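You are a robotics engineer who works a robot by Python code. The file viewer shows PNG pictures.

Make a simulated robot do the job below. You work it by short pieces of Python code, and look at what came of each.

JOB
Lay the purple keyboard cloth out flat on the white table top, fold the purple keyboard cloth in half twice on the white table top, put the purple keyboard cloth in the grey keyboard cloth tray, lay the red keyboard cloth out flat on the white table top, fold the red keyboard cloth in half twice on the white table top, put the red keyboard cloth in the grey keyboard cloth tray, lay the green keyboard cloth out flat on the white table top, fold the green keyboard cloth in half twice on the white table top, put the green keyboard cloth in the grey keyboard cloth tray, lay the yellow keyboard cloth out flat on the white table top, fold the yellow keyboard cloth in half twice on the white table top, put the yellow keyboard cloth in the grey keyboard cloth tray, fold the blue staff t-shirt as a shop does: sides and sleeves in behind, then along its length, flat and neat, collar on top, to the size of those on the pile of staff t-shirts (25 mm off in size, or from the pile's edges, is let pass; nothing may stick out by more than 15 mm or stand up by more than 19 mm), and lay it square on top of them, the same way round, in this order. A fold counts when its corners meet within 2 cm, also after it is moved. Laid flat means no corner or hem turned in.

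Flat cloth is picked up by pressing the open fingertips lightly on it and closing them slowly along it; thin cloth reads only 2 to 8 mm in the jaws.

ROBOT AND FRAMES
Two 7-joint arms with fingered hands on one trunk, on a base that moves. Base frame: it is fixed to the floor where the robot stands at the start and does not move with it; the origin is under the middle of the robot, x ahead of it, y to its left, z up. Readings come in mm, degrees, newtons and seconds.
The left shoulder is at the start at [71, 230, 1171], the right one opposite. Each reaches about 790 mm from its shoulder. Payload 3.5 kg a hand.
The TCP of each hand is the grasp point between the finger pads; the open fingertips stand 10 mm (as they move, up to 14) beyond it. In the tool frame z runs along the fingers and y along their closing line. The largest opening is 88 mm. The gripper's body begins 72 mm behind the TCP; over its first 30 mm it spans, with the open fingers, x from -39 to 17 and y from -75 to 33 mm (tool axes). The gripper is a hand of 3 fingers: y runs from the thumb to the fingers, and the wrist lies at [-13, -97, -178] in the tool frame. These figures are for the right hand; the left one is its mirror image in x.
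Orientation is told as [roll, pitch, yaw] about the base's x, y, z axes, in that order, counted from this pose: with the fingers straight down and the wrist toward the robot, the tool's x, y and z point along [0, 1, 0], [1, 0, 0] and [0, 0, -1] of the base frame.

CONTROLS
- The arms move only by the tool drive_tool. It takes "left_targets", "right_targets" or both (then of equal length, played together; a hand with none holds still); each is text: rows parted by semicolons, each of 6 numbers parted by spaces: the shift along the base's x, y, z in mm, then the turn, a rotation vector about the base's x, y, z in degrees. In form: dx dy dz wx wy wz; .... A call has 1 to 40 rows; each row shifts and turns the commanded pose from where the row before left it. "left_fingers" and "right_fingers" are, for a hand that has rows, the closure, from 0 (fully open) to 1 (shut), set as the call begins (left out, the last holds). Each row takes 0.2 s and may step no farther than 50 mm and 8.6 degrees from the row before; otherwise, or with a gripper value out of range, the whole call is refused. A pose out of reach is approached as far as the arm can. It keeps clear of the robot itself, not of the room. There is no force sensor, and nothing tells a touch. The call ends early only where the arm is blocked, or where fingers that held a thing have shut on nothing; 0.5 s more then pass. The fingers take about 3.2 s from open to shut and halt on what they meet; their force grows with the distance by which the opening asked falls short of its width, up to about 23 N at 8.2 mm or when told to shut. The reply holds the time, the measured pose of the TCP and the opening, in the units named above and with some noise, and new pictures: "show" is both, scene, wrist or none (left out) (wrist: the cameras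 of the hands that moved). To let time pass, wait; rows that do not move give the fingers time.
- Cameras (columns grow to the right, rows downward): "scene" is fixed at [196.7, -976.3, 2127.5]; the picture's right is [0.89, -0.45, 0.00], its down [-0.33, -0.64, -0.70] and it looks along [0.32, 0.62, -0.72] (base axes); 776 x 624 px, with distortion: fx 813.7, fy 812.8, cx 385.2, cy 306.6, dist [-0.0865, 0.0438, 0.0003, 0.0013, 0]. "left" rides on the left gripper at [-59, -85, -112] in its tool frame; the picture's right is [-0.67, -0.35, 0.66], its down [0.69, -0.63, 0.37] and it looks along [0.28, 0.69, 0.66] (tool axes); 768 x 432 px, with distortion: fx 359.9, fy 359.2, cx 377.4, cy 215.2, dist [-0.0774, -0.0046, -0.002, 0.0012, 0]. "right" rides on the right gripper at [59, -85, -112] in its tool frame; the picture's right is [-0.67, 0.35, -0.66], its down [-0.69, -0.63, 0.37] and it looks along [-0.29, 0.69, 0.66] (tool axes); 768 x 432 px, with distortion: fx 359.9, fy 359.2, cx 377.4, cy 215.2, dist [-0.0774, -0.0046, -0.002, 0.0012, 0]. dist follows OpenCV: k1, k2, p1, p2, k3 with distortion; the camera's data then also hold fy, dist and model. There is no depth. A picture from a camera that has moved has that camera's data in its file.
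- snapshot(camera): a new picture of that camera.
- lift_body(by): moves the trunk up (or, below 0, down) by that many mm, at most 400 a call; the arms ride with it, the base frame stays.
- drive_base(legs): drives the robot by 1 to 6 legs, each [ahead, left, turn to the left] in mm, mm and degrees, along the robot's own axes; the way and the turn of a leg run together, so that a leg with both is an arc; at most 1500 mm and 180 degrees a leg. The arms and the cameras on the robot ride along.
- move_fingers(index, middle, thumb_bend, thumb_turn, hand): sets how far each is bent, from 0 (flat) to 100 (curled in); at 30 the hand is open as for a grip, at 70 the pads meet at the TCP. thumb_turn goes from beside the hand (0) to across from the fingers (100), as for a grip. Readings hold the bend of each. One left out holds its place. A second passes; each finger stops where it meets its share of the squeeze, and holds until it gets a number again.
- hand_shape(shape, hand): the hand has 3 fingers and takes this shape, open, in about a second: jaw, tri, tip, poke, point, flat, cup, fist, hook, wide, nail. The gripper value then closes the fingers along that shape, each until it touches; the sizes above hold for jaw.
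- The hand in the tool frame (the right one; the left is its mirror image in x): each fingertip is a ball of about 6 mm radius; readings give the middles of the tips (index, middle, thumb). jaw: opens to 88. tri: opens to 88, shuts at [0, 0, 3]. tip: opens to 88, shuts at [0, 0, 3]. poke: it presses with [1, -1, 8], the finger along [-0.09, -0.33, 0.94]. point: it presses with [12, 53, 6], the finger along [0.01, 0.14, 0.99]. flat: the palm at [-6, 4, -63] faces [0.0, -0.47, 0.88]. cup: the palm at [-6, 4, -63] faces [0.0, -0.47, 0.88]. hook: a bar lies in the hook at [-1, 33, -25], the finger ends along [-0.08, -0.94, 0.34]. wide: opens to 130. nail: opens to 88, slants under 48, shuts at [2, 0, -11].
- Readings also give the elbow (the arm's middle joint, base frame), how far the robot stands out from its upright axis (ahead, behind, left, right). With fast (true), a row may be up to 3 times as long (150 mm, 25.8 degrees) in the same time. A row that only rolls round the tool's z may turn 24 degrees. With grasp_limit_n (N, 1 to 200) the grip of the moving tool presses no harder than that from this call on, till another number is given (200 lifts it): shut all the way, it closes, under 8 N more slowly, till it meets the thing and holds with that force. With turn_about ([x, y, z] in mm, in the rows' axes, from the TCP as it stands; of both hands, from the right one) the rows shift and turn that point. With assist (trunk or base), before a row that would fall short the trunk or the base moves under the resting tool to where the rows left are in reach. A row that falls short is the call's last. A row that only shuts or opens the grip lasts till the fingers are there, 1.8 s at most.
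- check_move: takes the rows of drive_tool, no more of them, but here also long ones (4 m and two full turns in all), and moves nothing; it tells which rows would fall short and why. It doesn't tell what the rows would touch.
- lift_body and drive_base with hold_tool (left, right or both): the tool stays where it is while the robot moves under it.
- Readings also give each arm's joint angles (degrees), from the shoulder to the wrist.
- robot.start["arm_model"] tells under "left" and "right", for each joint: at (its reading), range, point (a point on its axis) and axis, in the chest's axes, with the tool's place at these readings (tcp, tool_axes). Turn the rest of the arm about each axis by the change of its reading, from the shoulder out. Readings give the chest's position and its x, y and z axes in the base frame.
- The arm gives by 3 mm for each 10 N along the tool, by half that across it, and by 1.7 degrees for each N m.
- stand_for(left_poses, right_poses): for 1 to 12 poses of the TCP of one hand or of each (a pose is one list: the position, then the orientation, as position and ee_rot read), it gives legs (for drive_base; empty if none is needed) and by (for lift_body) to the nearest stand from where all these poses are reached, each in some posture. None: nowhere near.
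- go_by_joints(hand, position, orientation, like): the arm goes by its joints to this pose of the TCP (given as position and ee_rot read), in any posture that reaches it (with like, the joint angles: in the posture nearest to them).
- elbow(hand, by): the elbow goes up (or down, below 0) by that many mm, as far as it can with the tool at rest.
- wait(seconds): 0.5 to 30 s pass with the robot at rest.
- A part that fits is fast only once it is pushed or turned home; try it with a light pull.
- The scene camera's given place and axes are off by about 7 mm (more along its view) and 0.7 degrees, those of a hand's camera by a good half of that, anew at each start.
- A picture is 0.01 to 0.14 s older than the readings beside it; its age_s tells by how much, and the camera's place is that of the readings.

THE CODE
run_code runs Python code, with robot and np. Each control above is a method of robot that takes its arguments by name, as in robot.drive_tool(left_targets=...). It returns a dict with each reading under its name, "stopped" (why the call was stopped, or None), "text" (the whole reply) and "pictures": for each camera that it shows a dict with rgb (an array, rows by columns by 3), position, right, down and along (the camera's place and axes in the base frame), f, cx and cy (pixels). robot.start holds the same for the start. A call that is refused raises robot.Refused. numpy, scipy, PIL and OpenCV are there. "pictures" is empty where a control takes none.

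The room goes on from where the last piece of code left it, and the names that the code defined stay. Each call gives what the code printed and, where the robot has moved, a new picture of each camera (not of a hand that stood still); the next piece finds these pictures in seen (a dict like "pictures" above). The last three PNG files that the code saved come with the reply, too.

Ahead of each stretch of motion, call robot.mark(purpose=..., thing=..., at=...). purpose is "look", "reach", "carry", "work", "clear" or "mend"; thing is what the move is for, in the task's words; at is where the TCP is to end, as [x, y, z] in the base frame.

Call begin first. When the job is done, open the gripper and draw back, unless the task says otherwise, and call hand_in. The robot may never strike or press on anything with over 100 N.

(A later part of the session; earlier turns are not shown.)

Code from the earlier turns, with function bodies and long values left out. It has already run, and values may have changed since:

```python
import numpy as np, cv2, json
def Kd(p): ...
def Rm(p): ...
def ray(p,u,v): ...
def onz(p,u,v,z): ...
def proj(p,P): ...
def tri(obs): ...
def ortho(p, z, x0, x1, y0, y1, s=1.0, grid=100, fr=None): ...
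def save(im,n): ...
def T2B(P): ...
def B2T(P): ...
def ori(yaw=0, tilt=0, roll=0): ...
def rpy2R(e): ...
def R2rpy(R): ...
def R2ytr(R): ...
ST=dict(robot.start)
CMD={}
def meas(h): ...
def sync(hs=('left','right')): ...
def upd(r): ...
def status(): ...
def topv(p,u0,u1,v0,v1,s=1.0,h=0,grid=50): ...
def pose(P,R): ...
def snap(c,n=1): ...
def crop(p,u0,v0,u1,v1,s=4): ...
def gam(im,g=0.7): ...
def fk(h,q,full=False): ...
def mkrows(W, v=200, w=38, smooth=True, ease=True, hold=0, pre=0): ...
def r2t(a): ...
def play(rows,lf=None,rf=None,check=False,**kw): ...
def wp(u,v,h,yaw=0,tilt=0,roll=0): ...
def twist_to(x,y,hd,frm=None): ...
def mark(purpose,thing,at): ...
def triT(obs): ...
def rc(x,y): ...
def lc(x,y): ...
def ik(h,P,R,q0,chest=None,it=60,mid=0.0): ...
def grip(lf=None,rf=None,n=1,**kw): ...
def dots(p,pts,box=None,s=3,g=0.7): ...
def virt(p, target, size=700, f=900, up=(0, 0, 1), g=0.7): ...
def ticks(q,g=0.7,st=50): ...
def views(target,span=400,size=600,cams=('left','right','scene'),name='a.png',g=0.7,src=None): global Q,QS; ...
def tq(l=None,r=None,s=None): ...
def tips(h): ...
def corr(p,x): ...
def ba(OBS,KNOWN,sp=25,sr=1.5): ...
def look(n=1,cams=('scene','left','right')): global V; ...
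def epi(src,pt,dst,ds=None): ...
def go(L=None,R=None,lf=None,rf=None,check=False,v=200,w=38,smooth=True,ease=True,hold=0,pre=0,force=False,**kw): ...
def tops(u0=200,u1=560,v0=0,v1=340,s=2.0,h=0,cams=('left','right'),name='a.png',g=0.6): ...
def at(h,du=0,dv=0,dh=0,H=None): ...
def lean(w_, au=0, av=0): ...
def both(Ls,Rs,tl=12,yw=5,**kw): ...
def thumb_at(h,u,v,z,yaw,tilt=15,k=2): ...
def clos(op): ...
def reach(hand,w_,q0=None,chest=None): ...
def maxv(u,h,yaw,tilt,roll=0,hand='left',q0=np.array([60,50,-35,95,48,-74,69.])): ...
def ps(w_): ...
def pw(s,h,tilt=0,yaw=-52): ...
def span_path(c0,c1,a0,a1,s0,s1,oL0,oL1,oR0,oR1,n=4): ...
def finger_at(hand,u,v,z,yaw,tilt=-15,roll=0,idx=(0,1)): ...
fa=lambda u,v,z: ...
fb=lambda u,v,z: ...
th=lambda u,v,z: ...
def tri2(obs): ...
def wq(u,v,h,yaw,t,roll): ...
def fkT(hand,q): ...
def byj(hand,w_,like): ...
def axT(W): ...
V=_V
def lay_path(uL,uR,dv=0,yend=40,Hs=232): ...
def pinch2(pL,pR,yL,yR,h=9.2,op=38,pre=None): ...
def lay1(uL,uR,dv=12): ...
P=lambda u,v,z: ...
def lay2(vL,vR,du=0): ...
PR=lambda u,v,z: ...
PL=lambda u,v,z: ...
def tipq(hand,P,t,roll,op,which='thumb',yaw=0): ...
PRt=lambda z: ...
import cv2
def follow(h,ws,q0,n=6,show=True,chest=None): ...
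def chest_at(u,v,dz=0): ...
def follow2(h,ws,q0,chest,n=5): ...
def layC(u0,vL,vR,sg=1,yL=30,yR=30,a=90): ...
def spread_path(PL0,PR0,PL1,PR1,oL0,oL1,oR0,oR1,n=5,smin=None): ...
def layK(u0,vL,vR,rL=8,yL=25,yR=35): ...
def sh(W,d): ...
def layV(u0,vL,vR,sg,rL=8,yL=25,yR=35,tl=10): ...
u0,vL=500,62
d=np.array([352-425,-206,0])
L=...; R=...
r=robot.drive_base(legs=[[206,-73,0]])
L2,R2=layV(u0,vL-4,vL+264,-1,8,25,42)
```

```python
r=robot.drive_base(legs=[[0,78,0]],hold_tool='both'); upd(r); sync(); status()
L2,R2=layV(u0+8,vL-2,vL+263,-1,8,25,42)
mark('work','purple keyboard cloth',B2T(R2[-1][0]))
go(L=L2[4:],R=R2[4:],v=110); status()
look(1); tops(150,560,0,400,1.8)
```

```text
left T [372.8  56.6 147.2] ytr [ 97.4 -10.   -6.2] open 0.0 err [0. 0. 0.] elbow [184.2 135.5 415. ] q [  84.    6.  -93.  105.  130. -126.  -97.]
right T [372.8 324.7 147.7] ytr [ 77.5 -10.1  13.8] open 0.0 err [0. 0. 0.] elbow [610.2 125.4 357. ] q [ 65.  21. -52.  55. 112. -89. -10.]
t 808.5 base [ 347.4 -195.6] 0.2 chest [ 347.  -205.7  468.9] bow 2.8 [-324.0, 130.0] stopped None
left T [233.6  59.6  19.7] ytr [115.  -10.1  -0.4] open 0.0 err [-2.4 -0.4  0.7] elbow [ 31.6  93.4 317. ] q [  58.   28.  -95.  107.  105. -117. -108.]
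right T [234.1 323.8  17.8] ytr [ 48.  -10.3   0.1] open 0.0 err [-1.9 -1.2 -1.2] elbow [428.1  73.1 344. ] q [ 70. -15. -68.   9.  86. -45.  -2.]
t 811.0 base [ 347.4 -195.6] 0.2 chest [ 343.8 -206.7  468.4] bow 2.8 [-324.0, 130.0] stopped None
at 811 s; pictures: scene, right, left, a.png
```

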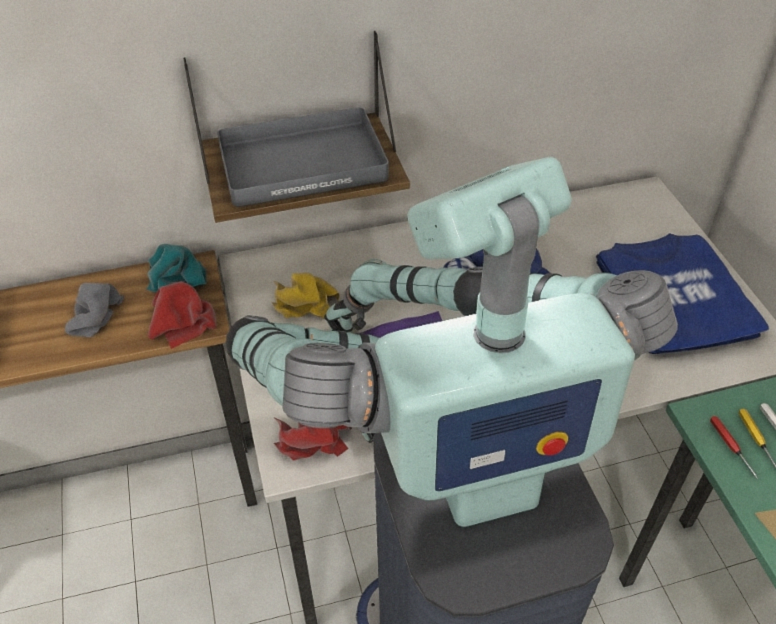

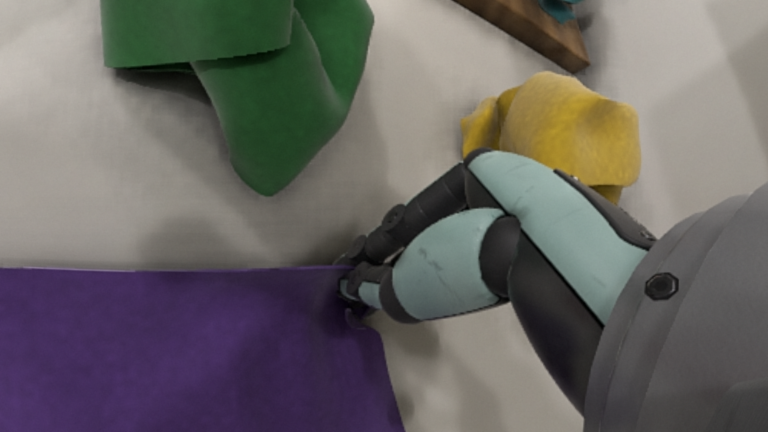

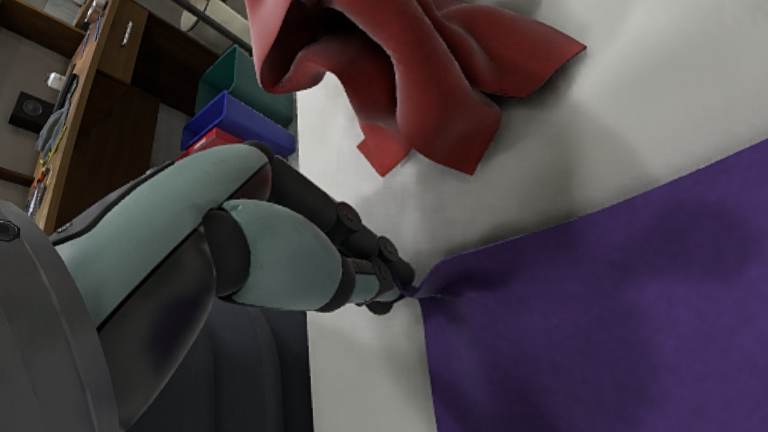

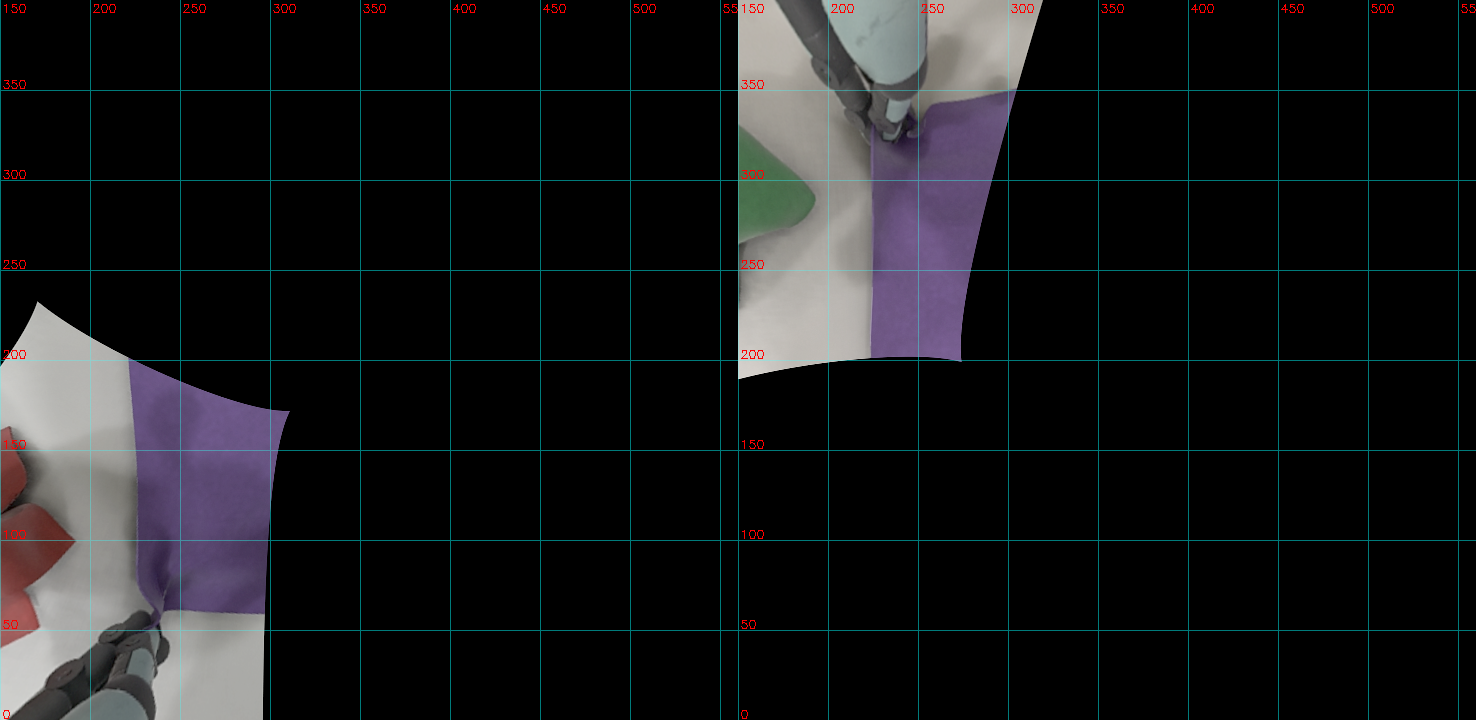

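```python
mark('clear','purple keyboard cloth',(225,335,50))
go(L=[at('left',0,1.5,0)],R=[at('right',0,-1.5,0)],lf=clos(30),rf=clos(30),hold=4)
go(L=[at('left',-3,-6,14),at('left',-3,-6,38)],R=[at('right',2,6,14),at('right',6,8,38)],v=90)
look(1); tops(150,560,0,400,1.8)
```

```text
at 814 s; pictures: scene, right, left, a.png
```

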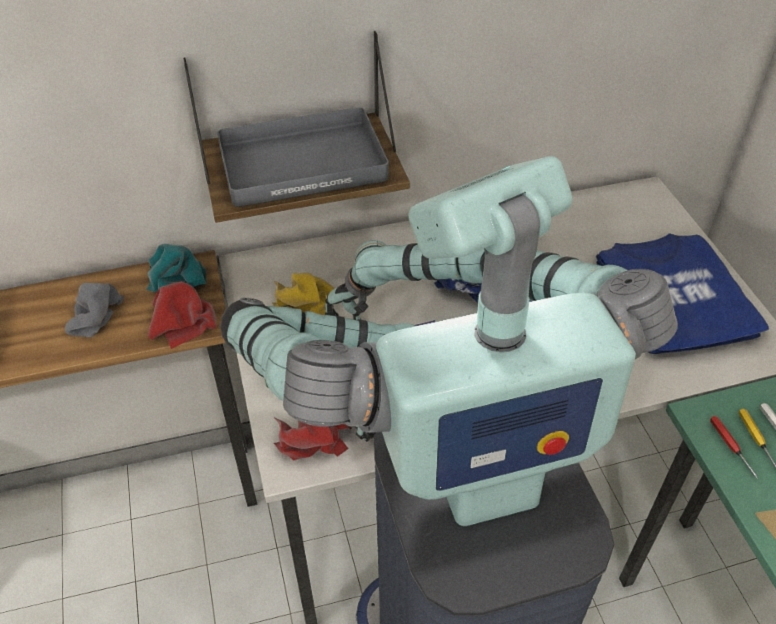

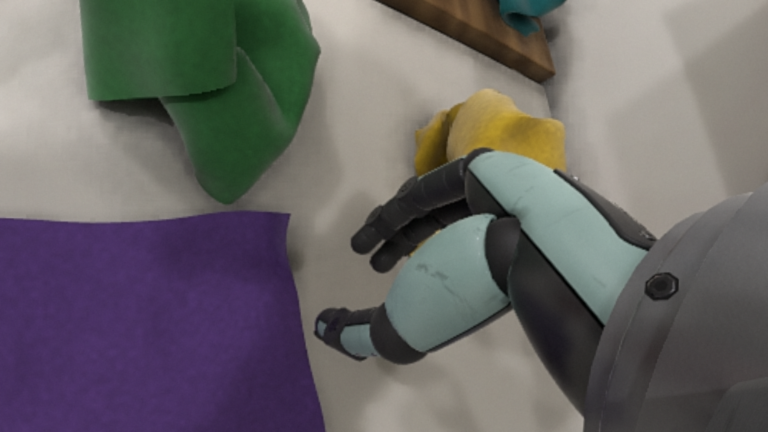

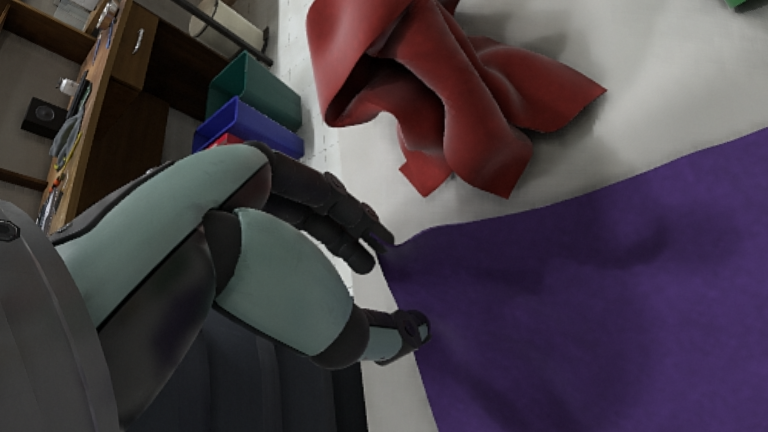

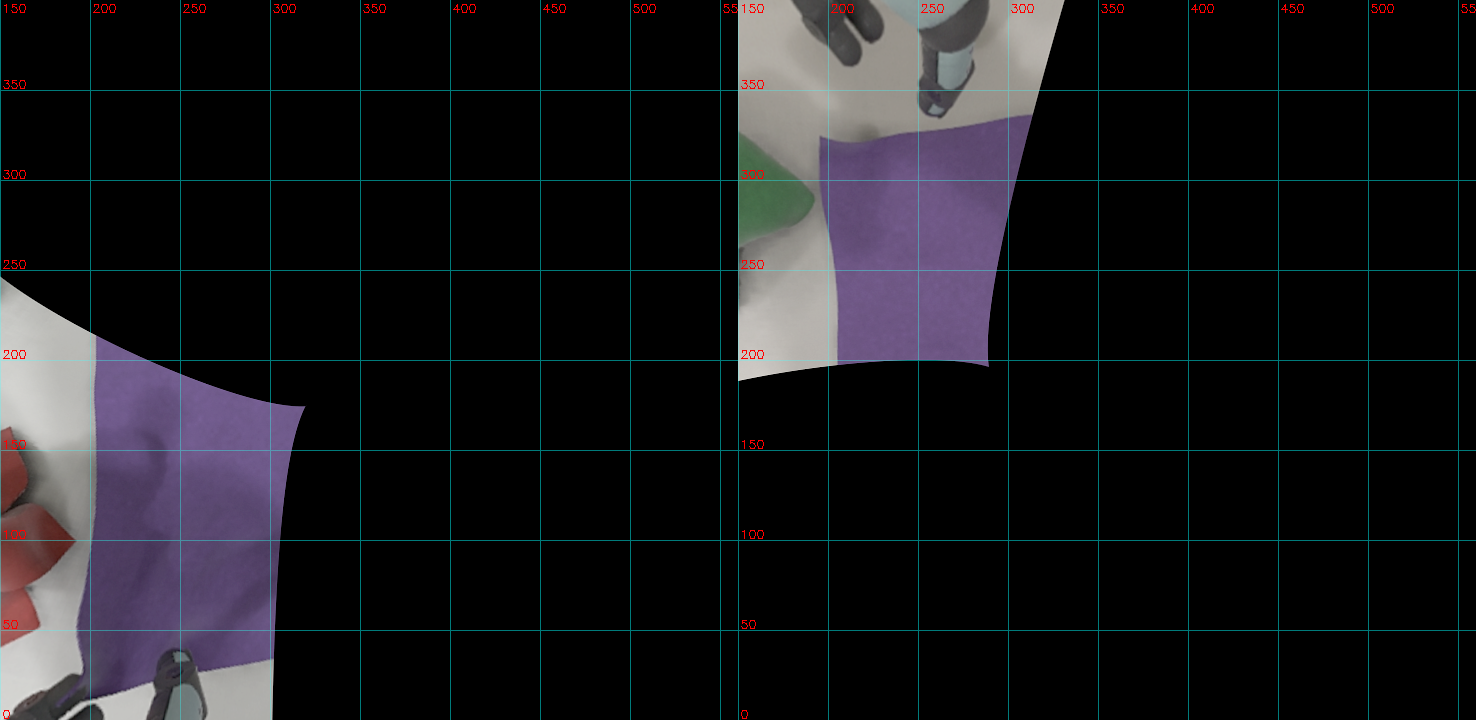

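```python
mark('mend','purple keyboard cloth',B2T(CMD['left'][0]))
print({k:v for k,v in ST.items() if 'left' in k and ('bend' in k or 'finger' in k)})
r=robot.move_fingers(middle=68,hand='left'); upd(r)
look(1); tops(150,560,0,400,1.8); save(V['left']['rgb'],'b.png')
```

```text
{'left_bend': [56.0, 56.0, 55.0, 100.0], 'left_fingertips': [[-5.2, 21.8, 3.4], [8.7, 21.3, 3.5], [-0.3, -21.6, 1.4]]}
at 815 s; pictures: scene, a.png, b.png
```

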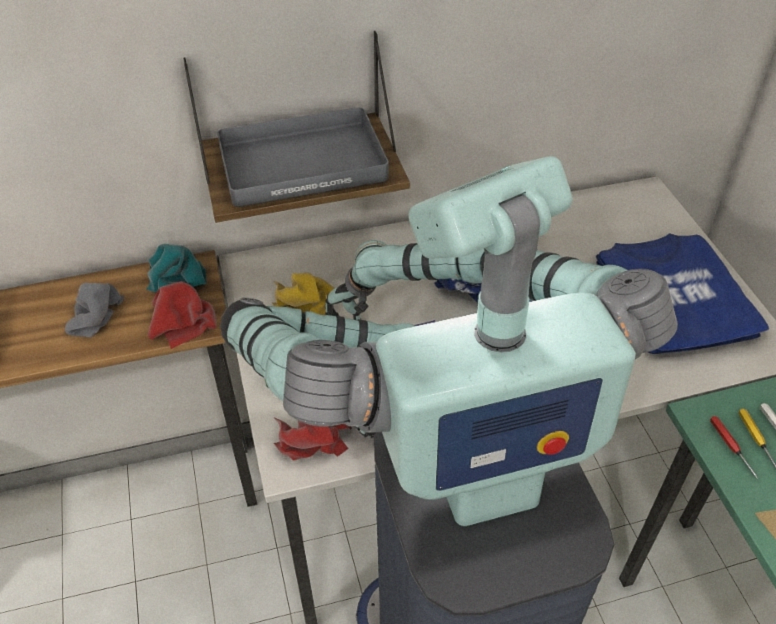

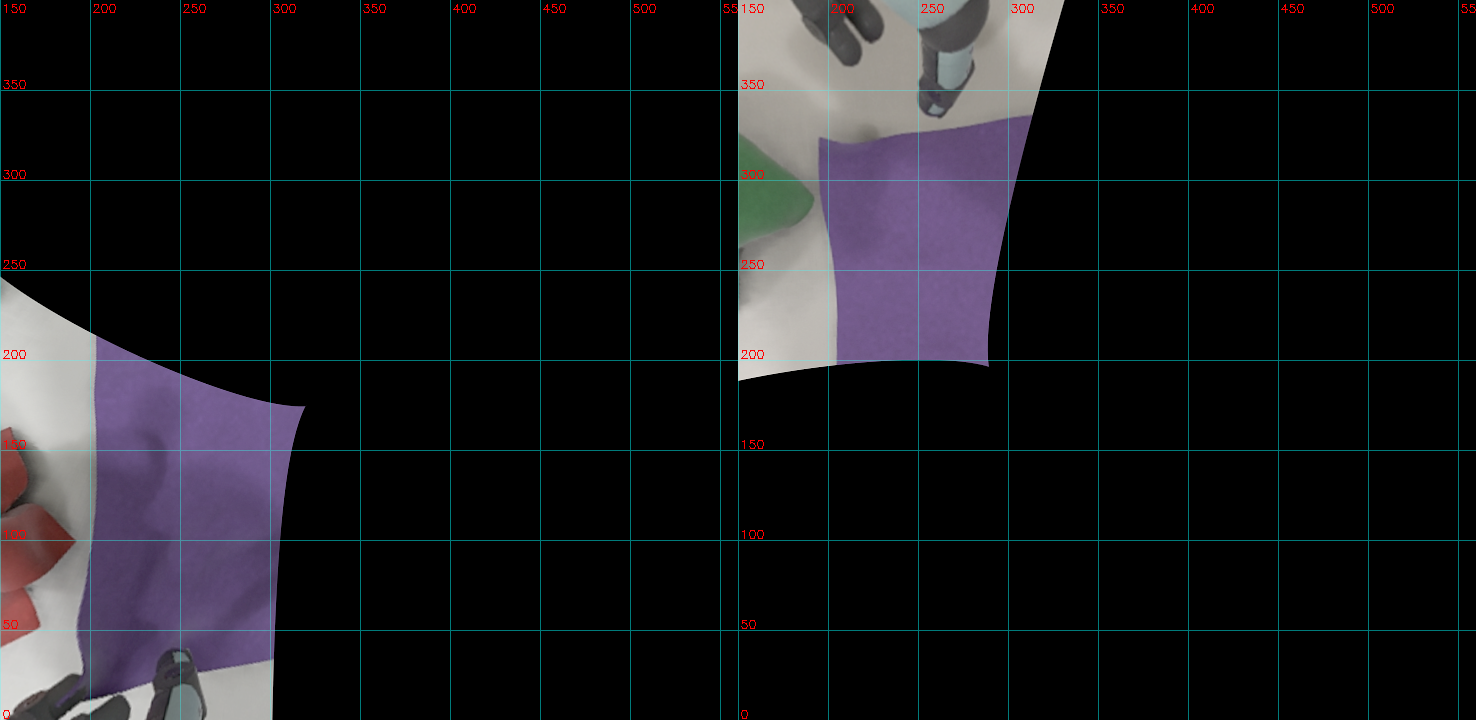

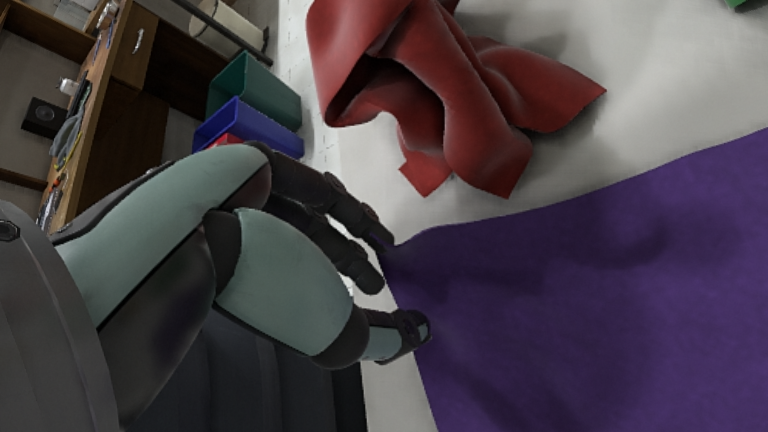

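```python
look(4)
im=V['left']['rgb'][170:350,310:510]
a=cv2.resize(gam(im,0.5),None,fx=5,fy=5,interpolation=cv2.INTER_CUBIC)
im=V['scene']['rgb'][390:480,330:410]
b=cv2.resize(gam(im,0.6),None,fx=10,fy=10,interpolation=cv2.INTER_CUBIC)
save(np.hstack([a,b]),'a.png'); print(tips('left'))
```

```text
[[210.2  51.   50. ]
 [228.5  43.6  52.4]
 [250.7  64.4  59.5]]
at 815 s; pictures: a.png
```

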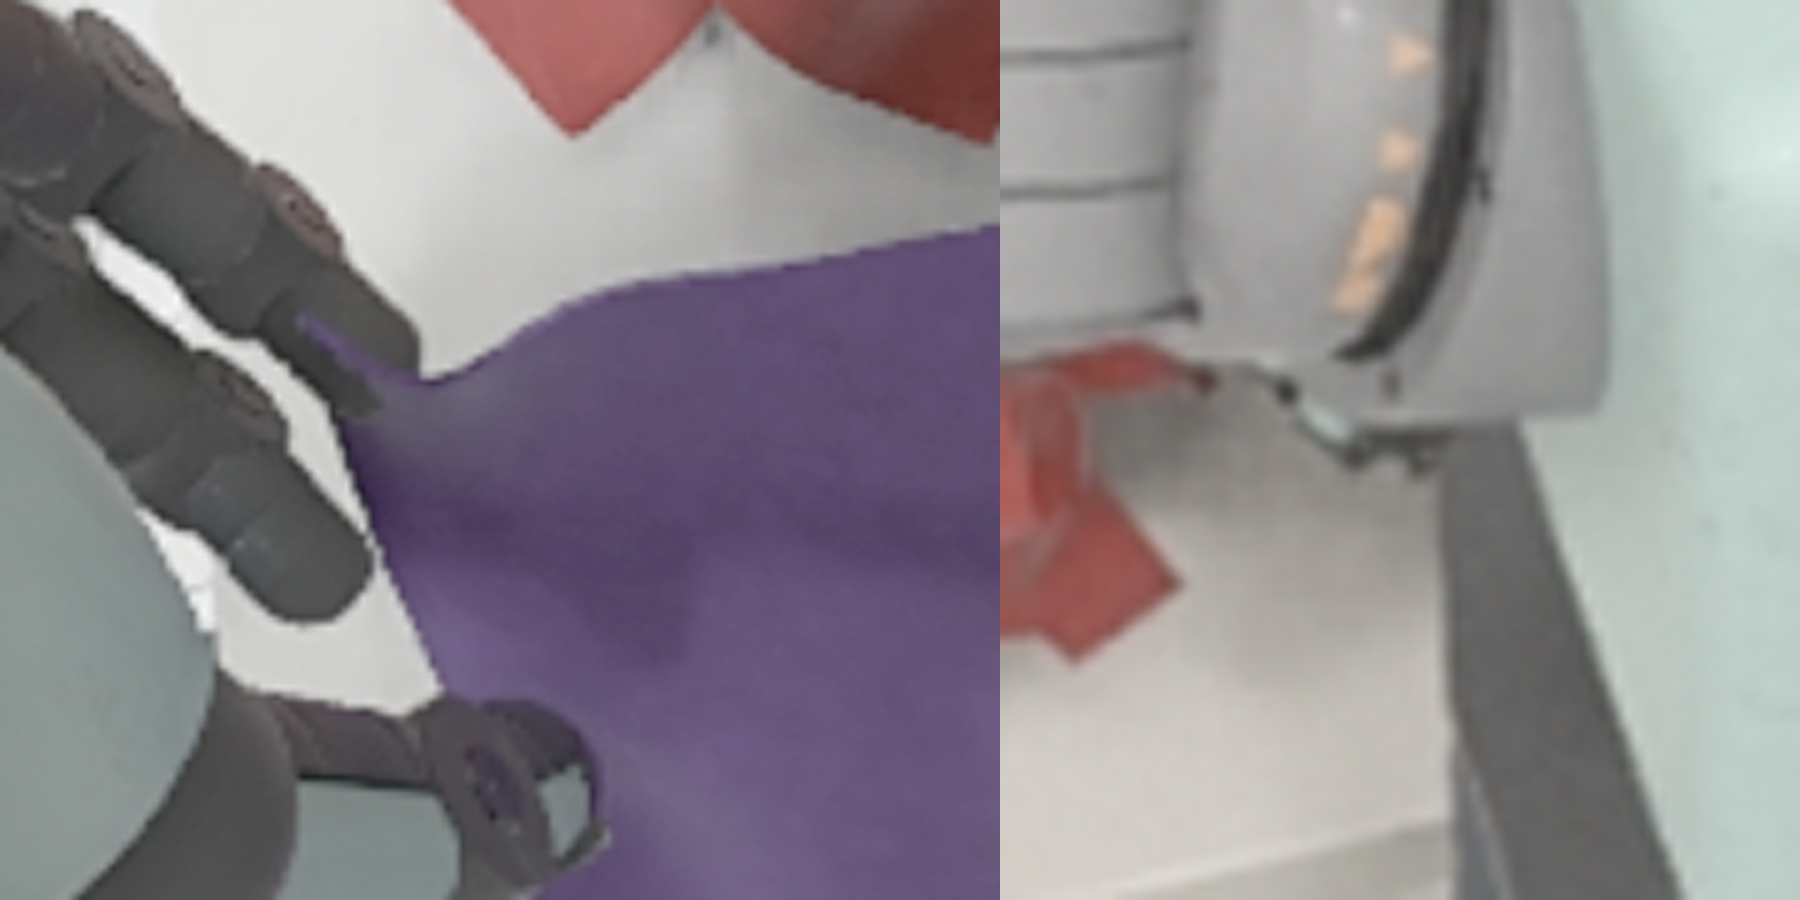

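```python
W=finger_at('left',238,54,7.2,-245,25,0,idx=(2,))
W1=(W[0]+np.array([0,0,18.]),W[1])
mark('mend','purple keyboard cloth',W)
go(L=[W1,W],R=[wp(330,300,110,35,0,0),wp(400,270,130,25,0,0)],v=120)
r=robot.move_fingers(index=28,hand='left'); upd(r)
look(1); tops(150,560,0,400,1.8); print(tips('left'))
```

```text
[[179.2  31.4  35.6]
 [216.8  33.7  19.2]
 [236.3  52.9   8.1]]
at 819 s; pictures: scene, right, left, a.png
```

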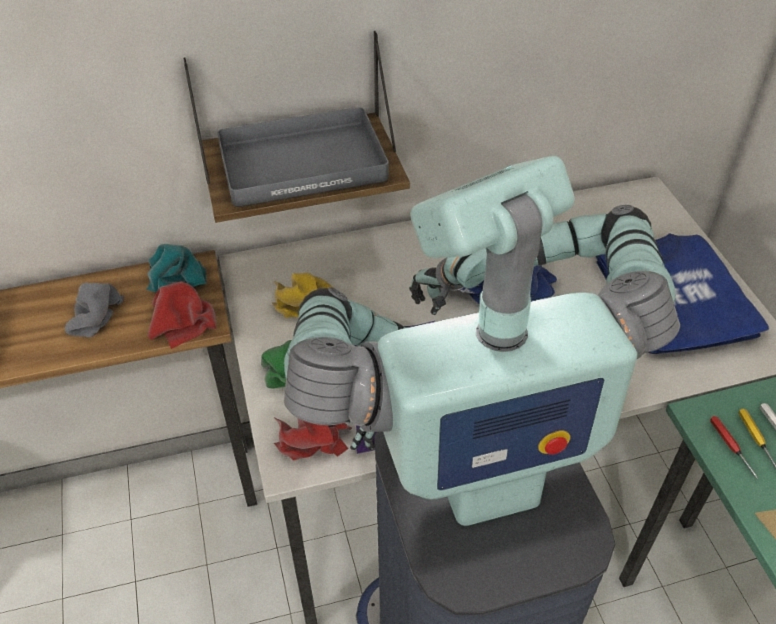

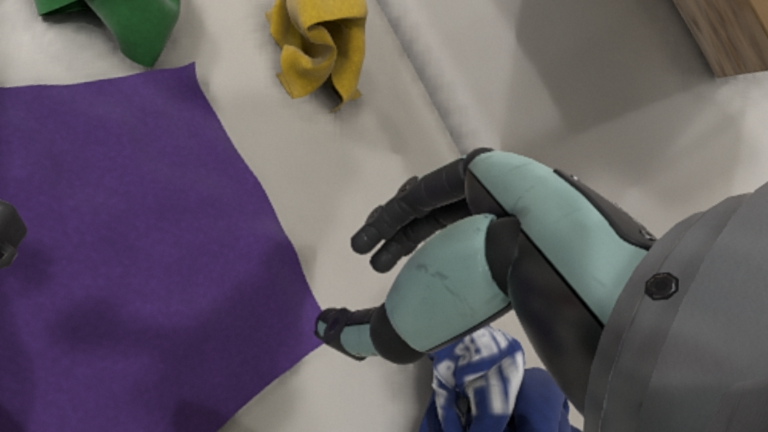

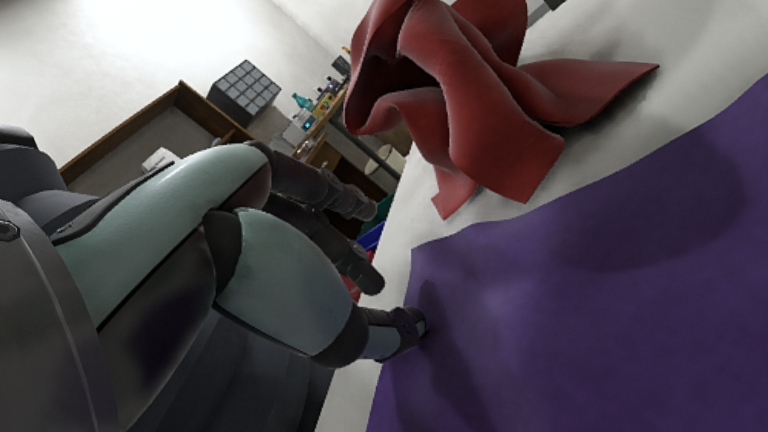

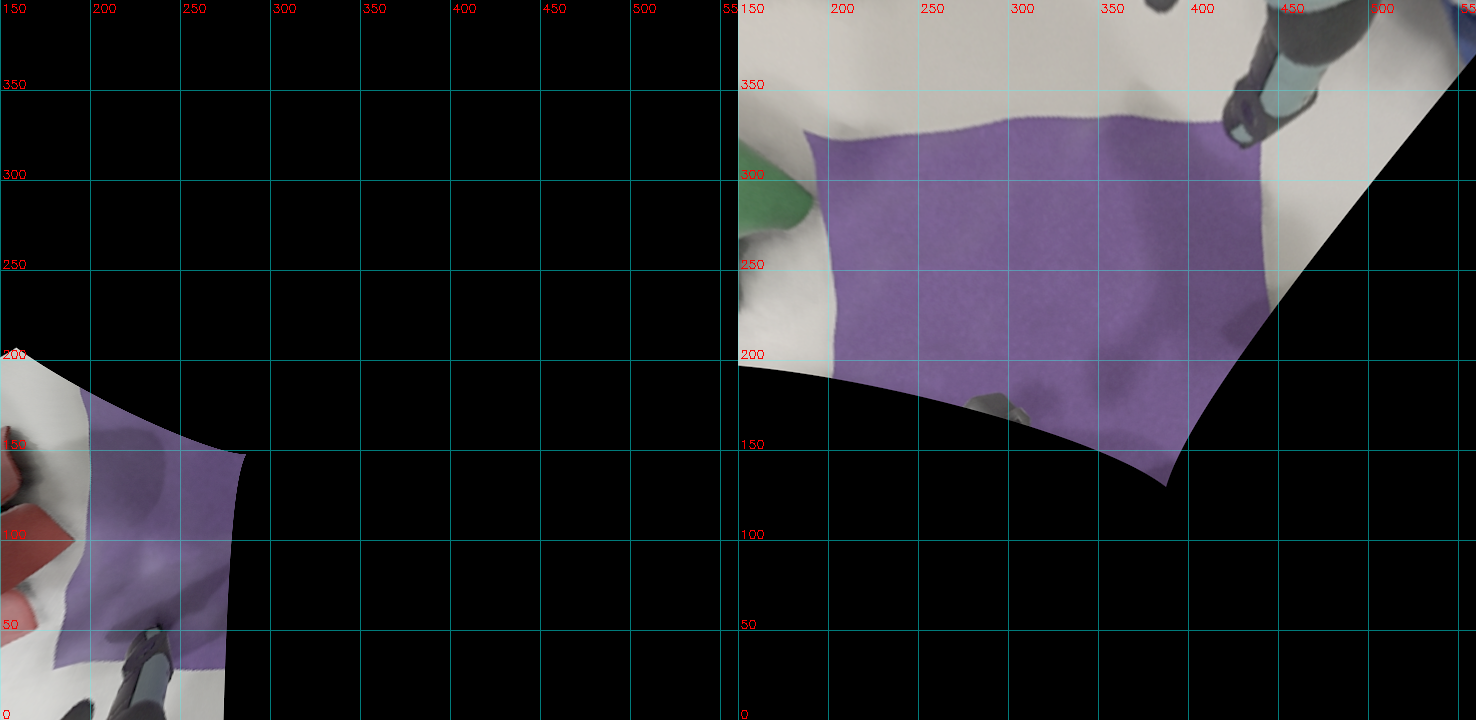

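```python
mark('reach','purple keyboard cloth',(223,184,9))
W2=(W[0]+np.array([0,0,22.]),W[1])
go(L=[W2,wp(228,110,95,-220,12),wp(225,184,125,-180,1.5)],R=[wp(408,250,130,19),wp(416,220,128,10),wp(422,184,125,0,1.5)],lf=clos(38),rf=clos(38),v=150)
look(2); tops(150,500,0,380,2.4)
```

```text
at 822 s; pictures: scene, right, left, a.png
```

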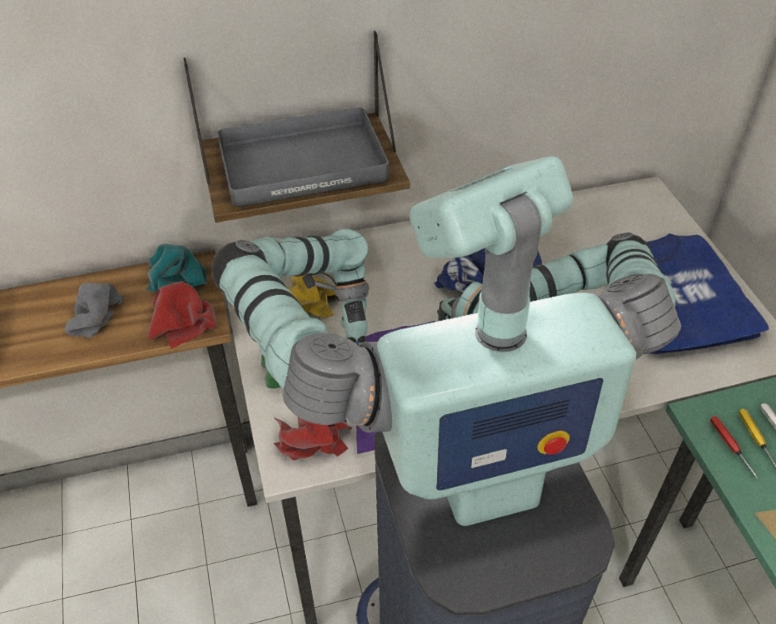

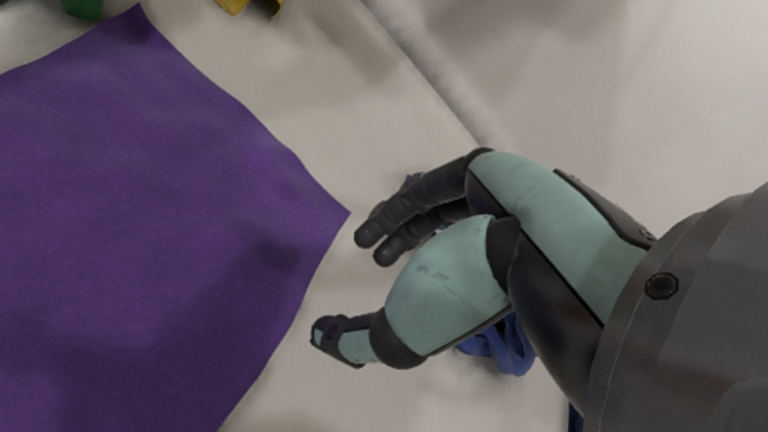

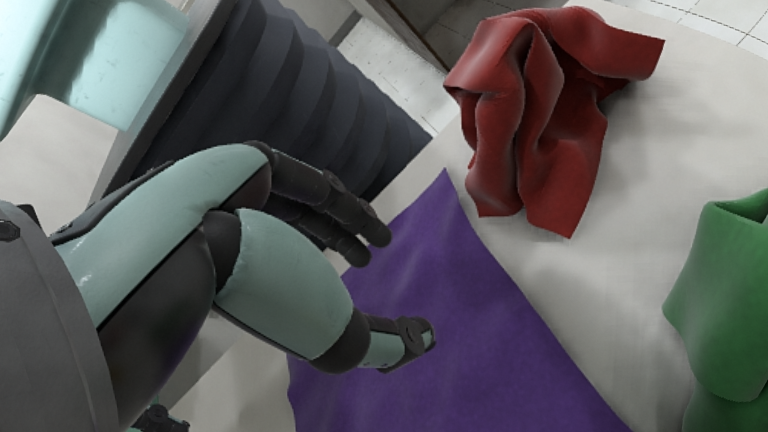

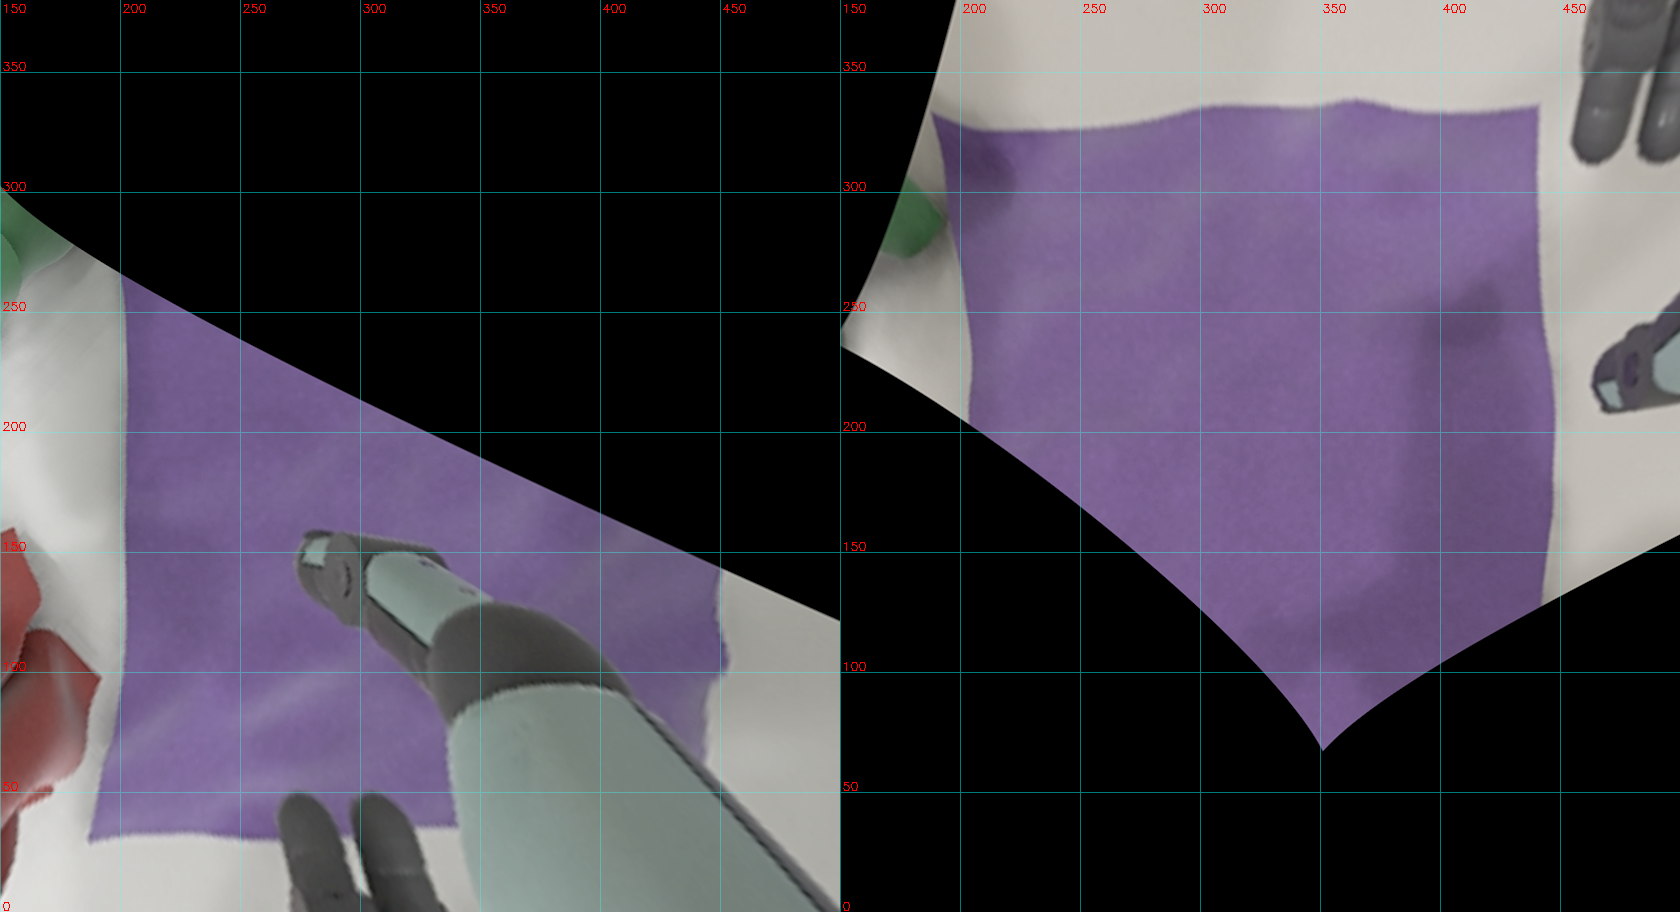

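```python
mark('reach','purple keyboard cloth',(225,181,9))
pinch2((225,181),(422,185),-179,1)
mark('work','purple keyboard cloth',(225,178,60))
go(L=[wp(225,180,30,-179,1.5),wp(225,176,60,-179,2)],R=[wp(422,184,30,1,1),wp(422,180,60,1,-1)],v=90)
```

```text
at 828 s; pictures: scene, right, left
```

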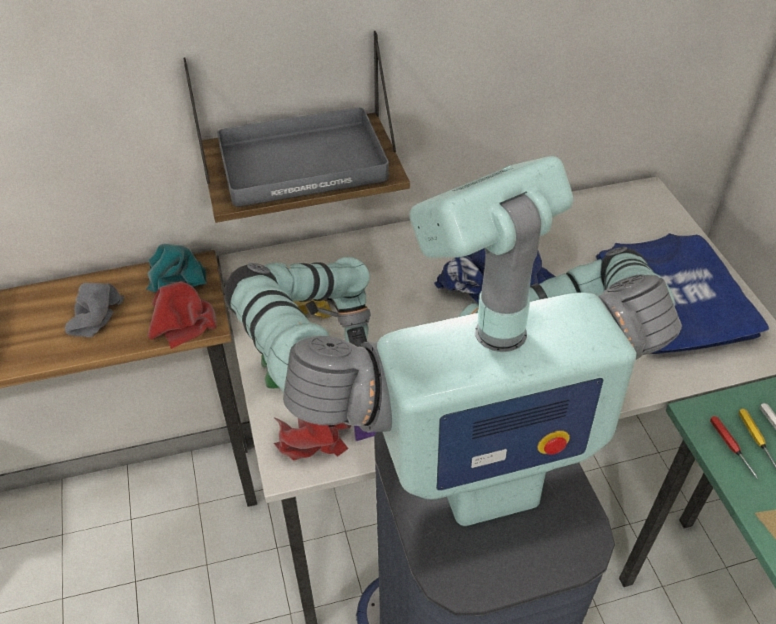

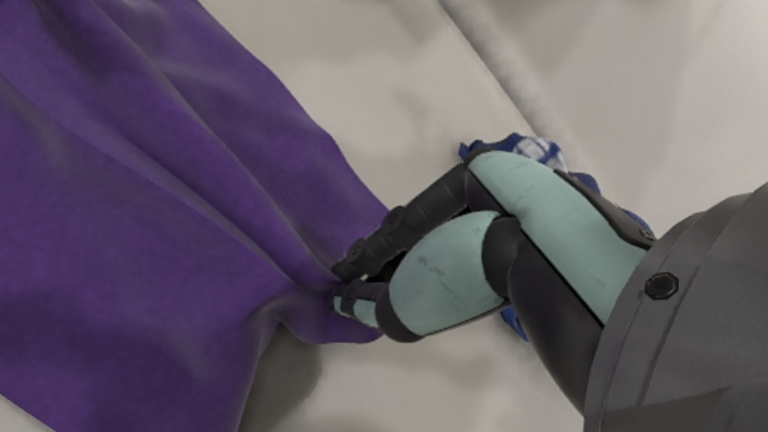

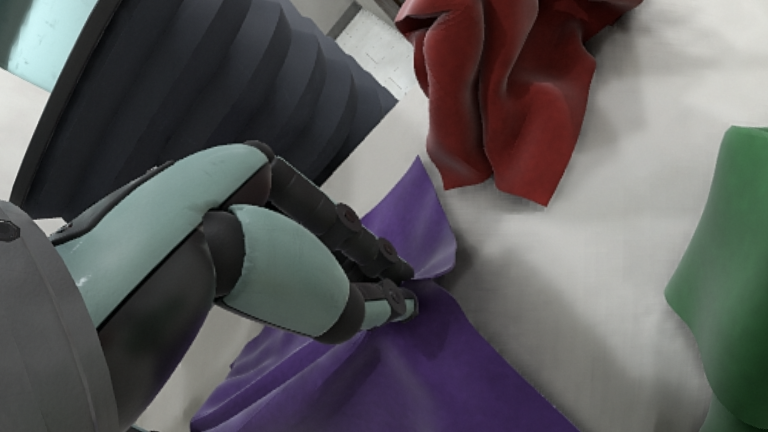

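```python
def fold1_path(uL,uR,v0,flap,yL=0,yR=0):
    k=flap/123
    prof=[(-4,flap+24,-5),(0,flap+7,-7),(28*k,110*k,-10),(71*k,72*k,-18),(108*k,40+4*(k-1)*5,-26),(128*k,24,-30)]
    sL=1 if abs(yL)<90 else -1; sR=1 if abs(yR)<90 else -1
    return [wp(uL,v0+d,h,yL,t*sL) for d,h,t in prof],[wp(uR,v0+d,h,yR,t*sR) for d,h,t in prof]
L,R=fold1_path(236,433.5,80,147,-180,0)
L0=[wp(228,160,115,-179.5,3),wp(233,115,160,-180,4)]+L[:1]; R0=[wp(425,163,115,0.5,-2),wp(430.5,116,160,0,-4)]+R[:1]
print(go(L=L0+L[1:],R=R0+R[1:],check=True))
mark('work','purple keyboard cloth',L[-1])
go(L=L0,R=R0,v=130)
```

```text
11 rows: left hand would fall short: row 9, 10, 11 (row 9: joint 5 at its end (1 is at the shoulder); short by 18.0 mm and 3.0 degrees; the last pose is in reach with the trunk moved by -200.0 mm; with assist the robot looks for a place from which the rows are in reach)
False
Traceback (most recent call last):
  File "code7", line 46, in play
    bad=r['stopped'] is not None or any(np.linalg.norm(meas(h)[0]-CMD[h][0])>15 for h in hs)
                                    ~~~^^^^^^^^^^^^^^^^^^^^^^^^^^^^^^^^^^^^^^^^^^^^^^^^^^^^^
  File "code7", line 46, in <genexpr>
    bad=r['stopped'] is not None or any(np.linalg.norm(meas(h)[0]-CMD[h][0])>15 for h in hs)
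                                                       ~~~~^^^
  File "code5", line 18, in meas
    def meas(h): return np.array(ST[h+'_position'],float),rpy2R(ST[h+'_ee_rot'])
                                                          ~~~~~^^^^^^^^^^^^^^^^^
  File "code5", line 12, in rpy2R
    def rpy2R(e): return Rot.from_euler('xyz',e,degrees=True).as_matrix()@R0
                         ~~~~~~~~~~~~~~~~~~~~~~~~~~~~~~~~~~~~~~~~~~~~~~~~^~~
ValueError: setting an array element with a sequence. The requested array has an inhomogeneous shape after 3 dimensions. The detected shape was (3, 2, 3) + inhomogeneous part.
at 831 s; pictures: scene, right, left
```

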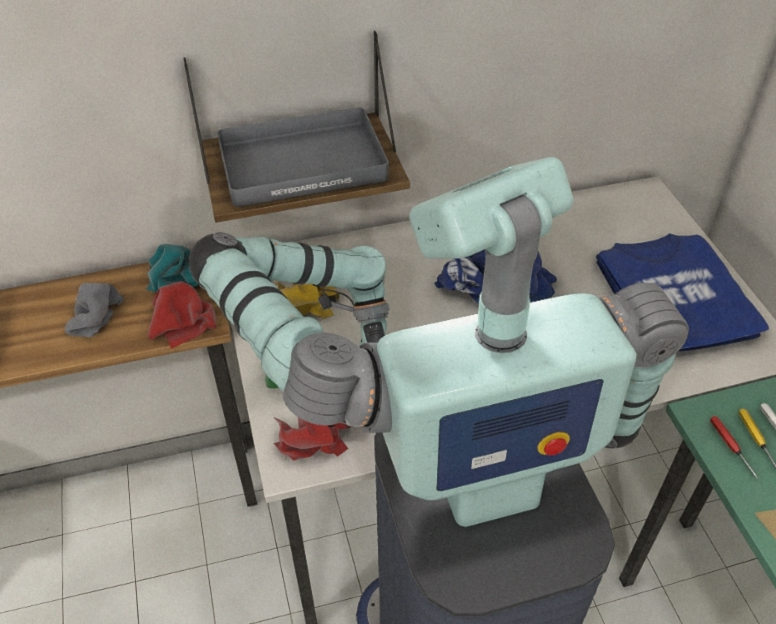

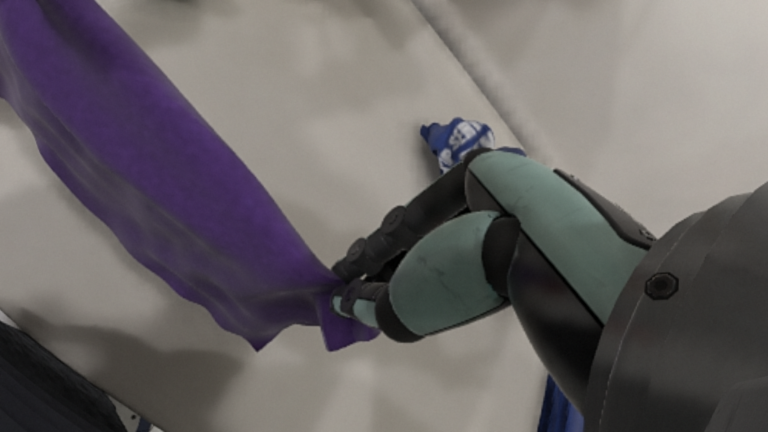

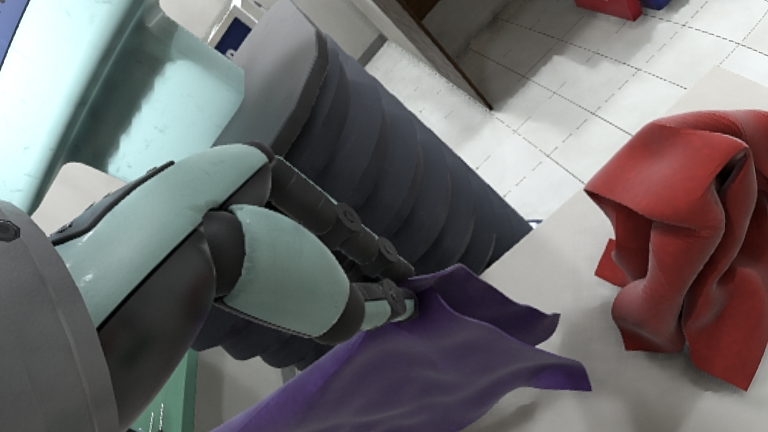

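```python
R0=np.array([[0,1,0],[1,0,0],[0,0,-1.]]).T
status()
def fold1_path(uL,uR,v0,flap,yL=0,yR=0,kL=1,kR=1):
    k=flap/123
    prof=[(-4,flap+24,-5),(0,flap+7,-7),(28*k,110*k,-10),(71*k,72*k,-18),(108*k,40+4*(k-1)*5,-26),(128*k,24,-30)]
    sL=kL*(1 if abs(yL)<90 else -1); sR=kR*(1 if abs(yR)<90 else -1)
    return [wp(uL,v0+d,h,yL,t*sL) for d,h,t in prof],[wp(uR,v0+d,h,yR,t*sR) for d,h,t in prof]
for kL in(0.8,0.6,0.4):
  for v0 in (80,60):
    L,R=fold1_path(236,433.5,v0,147,-180,0,kL)
    print(kL,v0); go(L=L[1:],R=R[1:],check=True,v=110)
```

```text
left T [235.4  76.1 171.1] ytr [179.9   4.9   0.1] open 0.0 err [-0.6  0.1  0.1] elbow [  0.1 131.8 476. ] q [  85.   43. -100.  109.  151.  -88.  -87.]
right T [431.5  75.8 171.4] ytr [ 0.1 -4.8  0.1] open 0.0 err [-2.  -0.2  0.4] elbow [ 620.5 -133.9  169. ] q [   5.   11.  -44.  144.   48. -152.  102.]
t 830.9 base [ 347.5 -195.6] 0.2 chest [ 345.2 -207.4  468.3] bow 2.8 [-324.0, 130.0] stopped None
0.8 80
11 rows: left hand would fall short: row 9, 10, 11 (row 9: joint 5 at its end (1 is at the shoulder); short by 15.0 mm and 2.0 degrees; the last pose is in reach with the trunk moved by -150.0 mm; with assist the robot looks for a place from which the rows are in reach)
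0.8 60
12 rows: left hand would fall short: row 10, 11, 12 (row 10: joint 5 at its end (1 is at the shoulder); short by 5.0 mm and 1.0 degrees; the last pose is in reach with the trunk moved by -150.0 mm; with assist the robot looks for a place from which the rows are in reach)
0.6 80
11 rows: left hand would fall short: row 10, 11 (row 10: joint 5 at its end (1 is at the shoulder); short by 24.0 mm and 2.0 degrees; the last pose is in reach with the trunk moved by -150.0 mm; with assist the robot looks for a place from which the rows are in reach)
0.6 60
12 rows: left hand would fall short: row 11, 12 (row 11: joint 5 at its end (1 is at the shoulder); short by 11.0 mm and 1.0 degrees; the last pose is in reach with the trunk moved by -100.0 mm; with assist the robot looks for a place from which the rows are in reach)
0.4 80
11 rows: left hand would fall short: row 10, 11 (row 10: the arm is stretched; short by 8.0 mm and 0.0 degrees; the last pose is in reach with the trunk moved by -100.0 mm; with assist the robot looks for a place from which the rows are in reach)
0.4 60
12 rows: left hand would fall short: row 12 (row 12: the arm is stretched; short by 5.0 mm and 0.0 degrees; the last pose is in reach with the trunk moved by -100.0 mm; with assist the robot looks for a place from which the rows are in reach)
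at 833 s; pictures: scene
```

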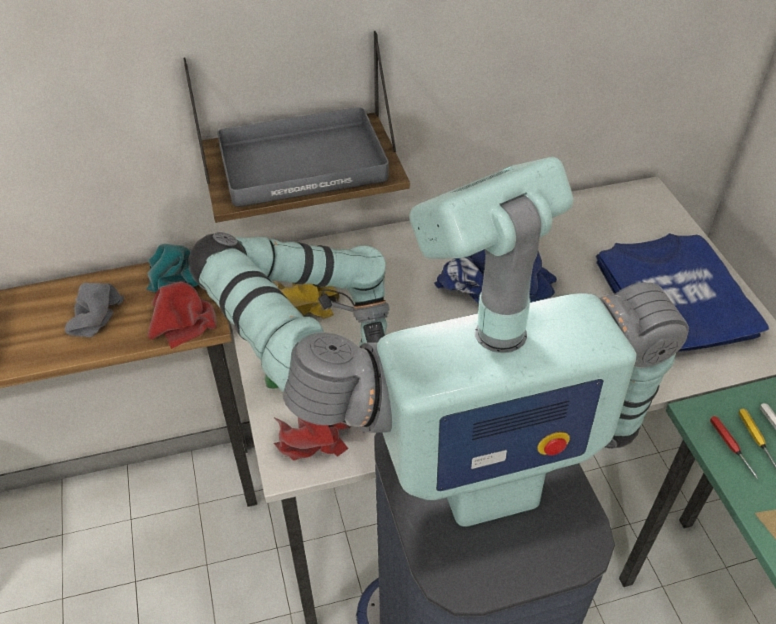

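```python
for kL,v0 in((0.7,40),(0.6,40),(0.5,45),(0.7,30)):
    L,R=fold1_path(236,433.5,v0,147,-180,0,kL)
    R=[wp(433.5,v0-2,165,0,-12)]+[wp(*B2T(p),0,min(-12,R2ytr(R_)[1])) for p,R_ in R[1:]]
    L=[wp(236,v0-2,165,-180,6)]+L[1:]
    print(kL,v0); go(L=L,R=R,check=True,v=110)
```

```text
0.7 40
13 rows: left hand would fall short: row 12, 13 (row 12: joint 5 at its end (1 is at the shoulder); short by 5.0 mm and 0.0 degrees; the last pose is in reach with the trunk moved by -100.0 mm; with assist the robot looks for a place from which the rows are in reach)
right hand would fall short: row 1, 2 (row 1: joint 4 at its end (1 is at the shoulder); short by 6.0 mm and 1.0 degrees; another posture of the arm reaches the last pose; with assist the robot looks for a place from which the rows are in reach)
0.6 40
13 rows: left hand would fall short: row 13 (row 13: joint 5 at its end (1 is at the shoulder); short by 8.0 mm and 1.0 degrees; the last pose is in reach with the trunk moved by -100.0 mm; with assist the robot looks for a place from which the rows are in reach)
right hand would fall short: row 1, 2 (row 1: joint 4 at its end (1 is at the shoulder); short by 6.0 mm and 1.0 degrees; another posture of the arm reaches the last pose; with assist the robot looks for a place from which the rows are in reach)
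0.5 45
13 rows: right hand would fall short: row 1 (row 1: joint 4 at its end (1 is at the shoulder); short by 5.0 mm and 1.0 degrees; another posture of the arm reaches the last pose; with assist the robot looks for a place from which the rows are in reach)
0.7 30
13 rows: left hand would fall short: row 13 (row 13: joint 5 at its end (1 is at the shoulder); short by 8.0 mm and 1.0 degrees; the last pose is in reach with the trunk moved by -100.0 mm; with assist the robot looks for a place from which the rows are in reach)
right hand would fall short: row 1, 2 (row 1: joint 4 at its end (1 is at the shoulder); short by 7.0 mm and 1.0 degrees; another posture of the arm reaches the last pose; with assist the robot looks for a place from which the rows are in reach)
at 833 s; pictures: scene
```

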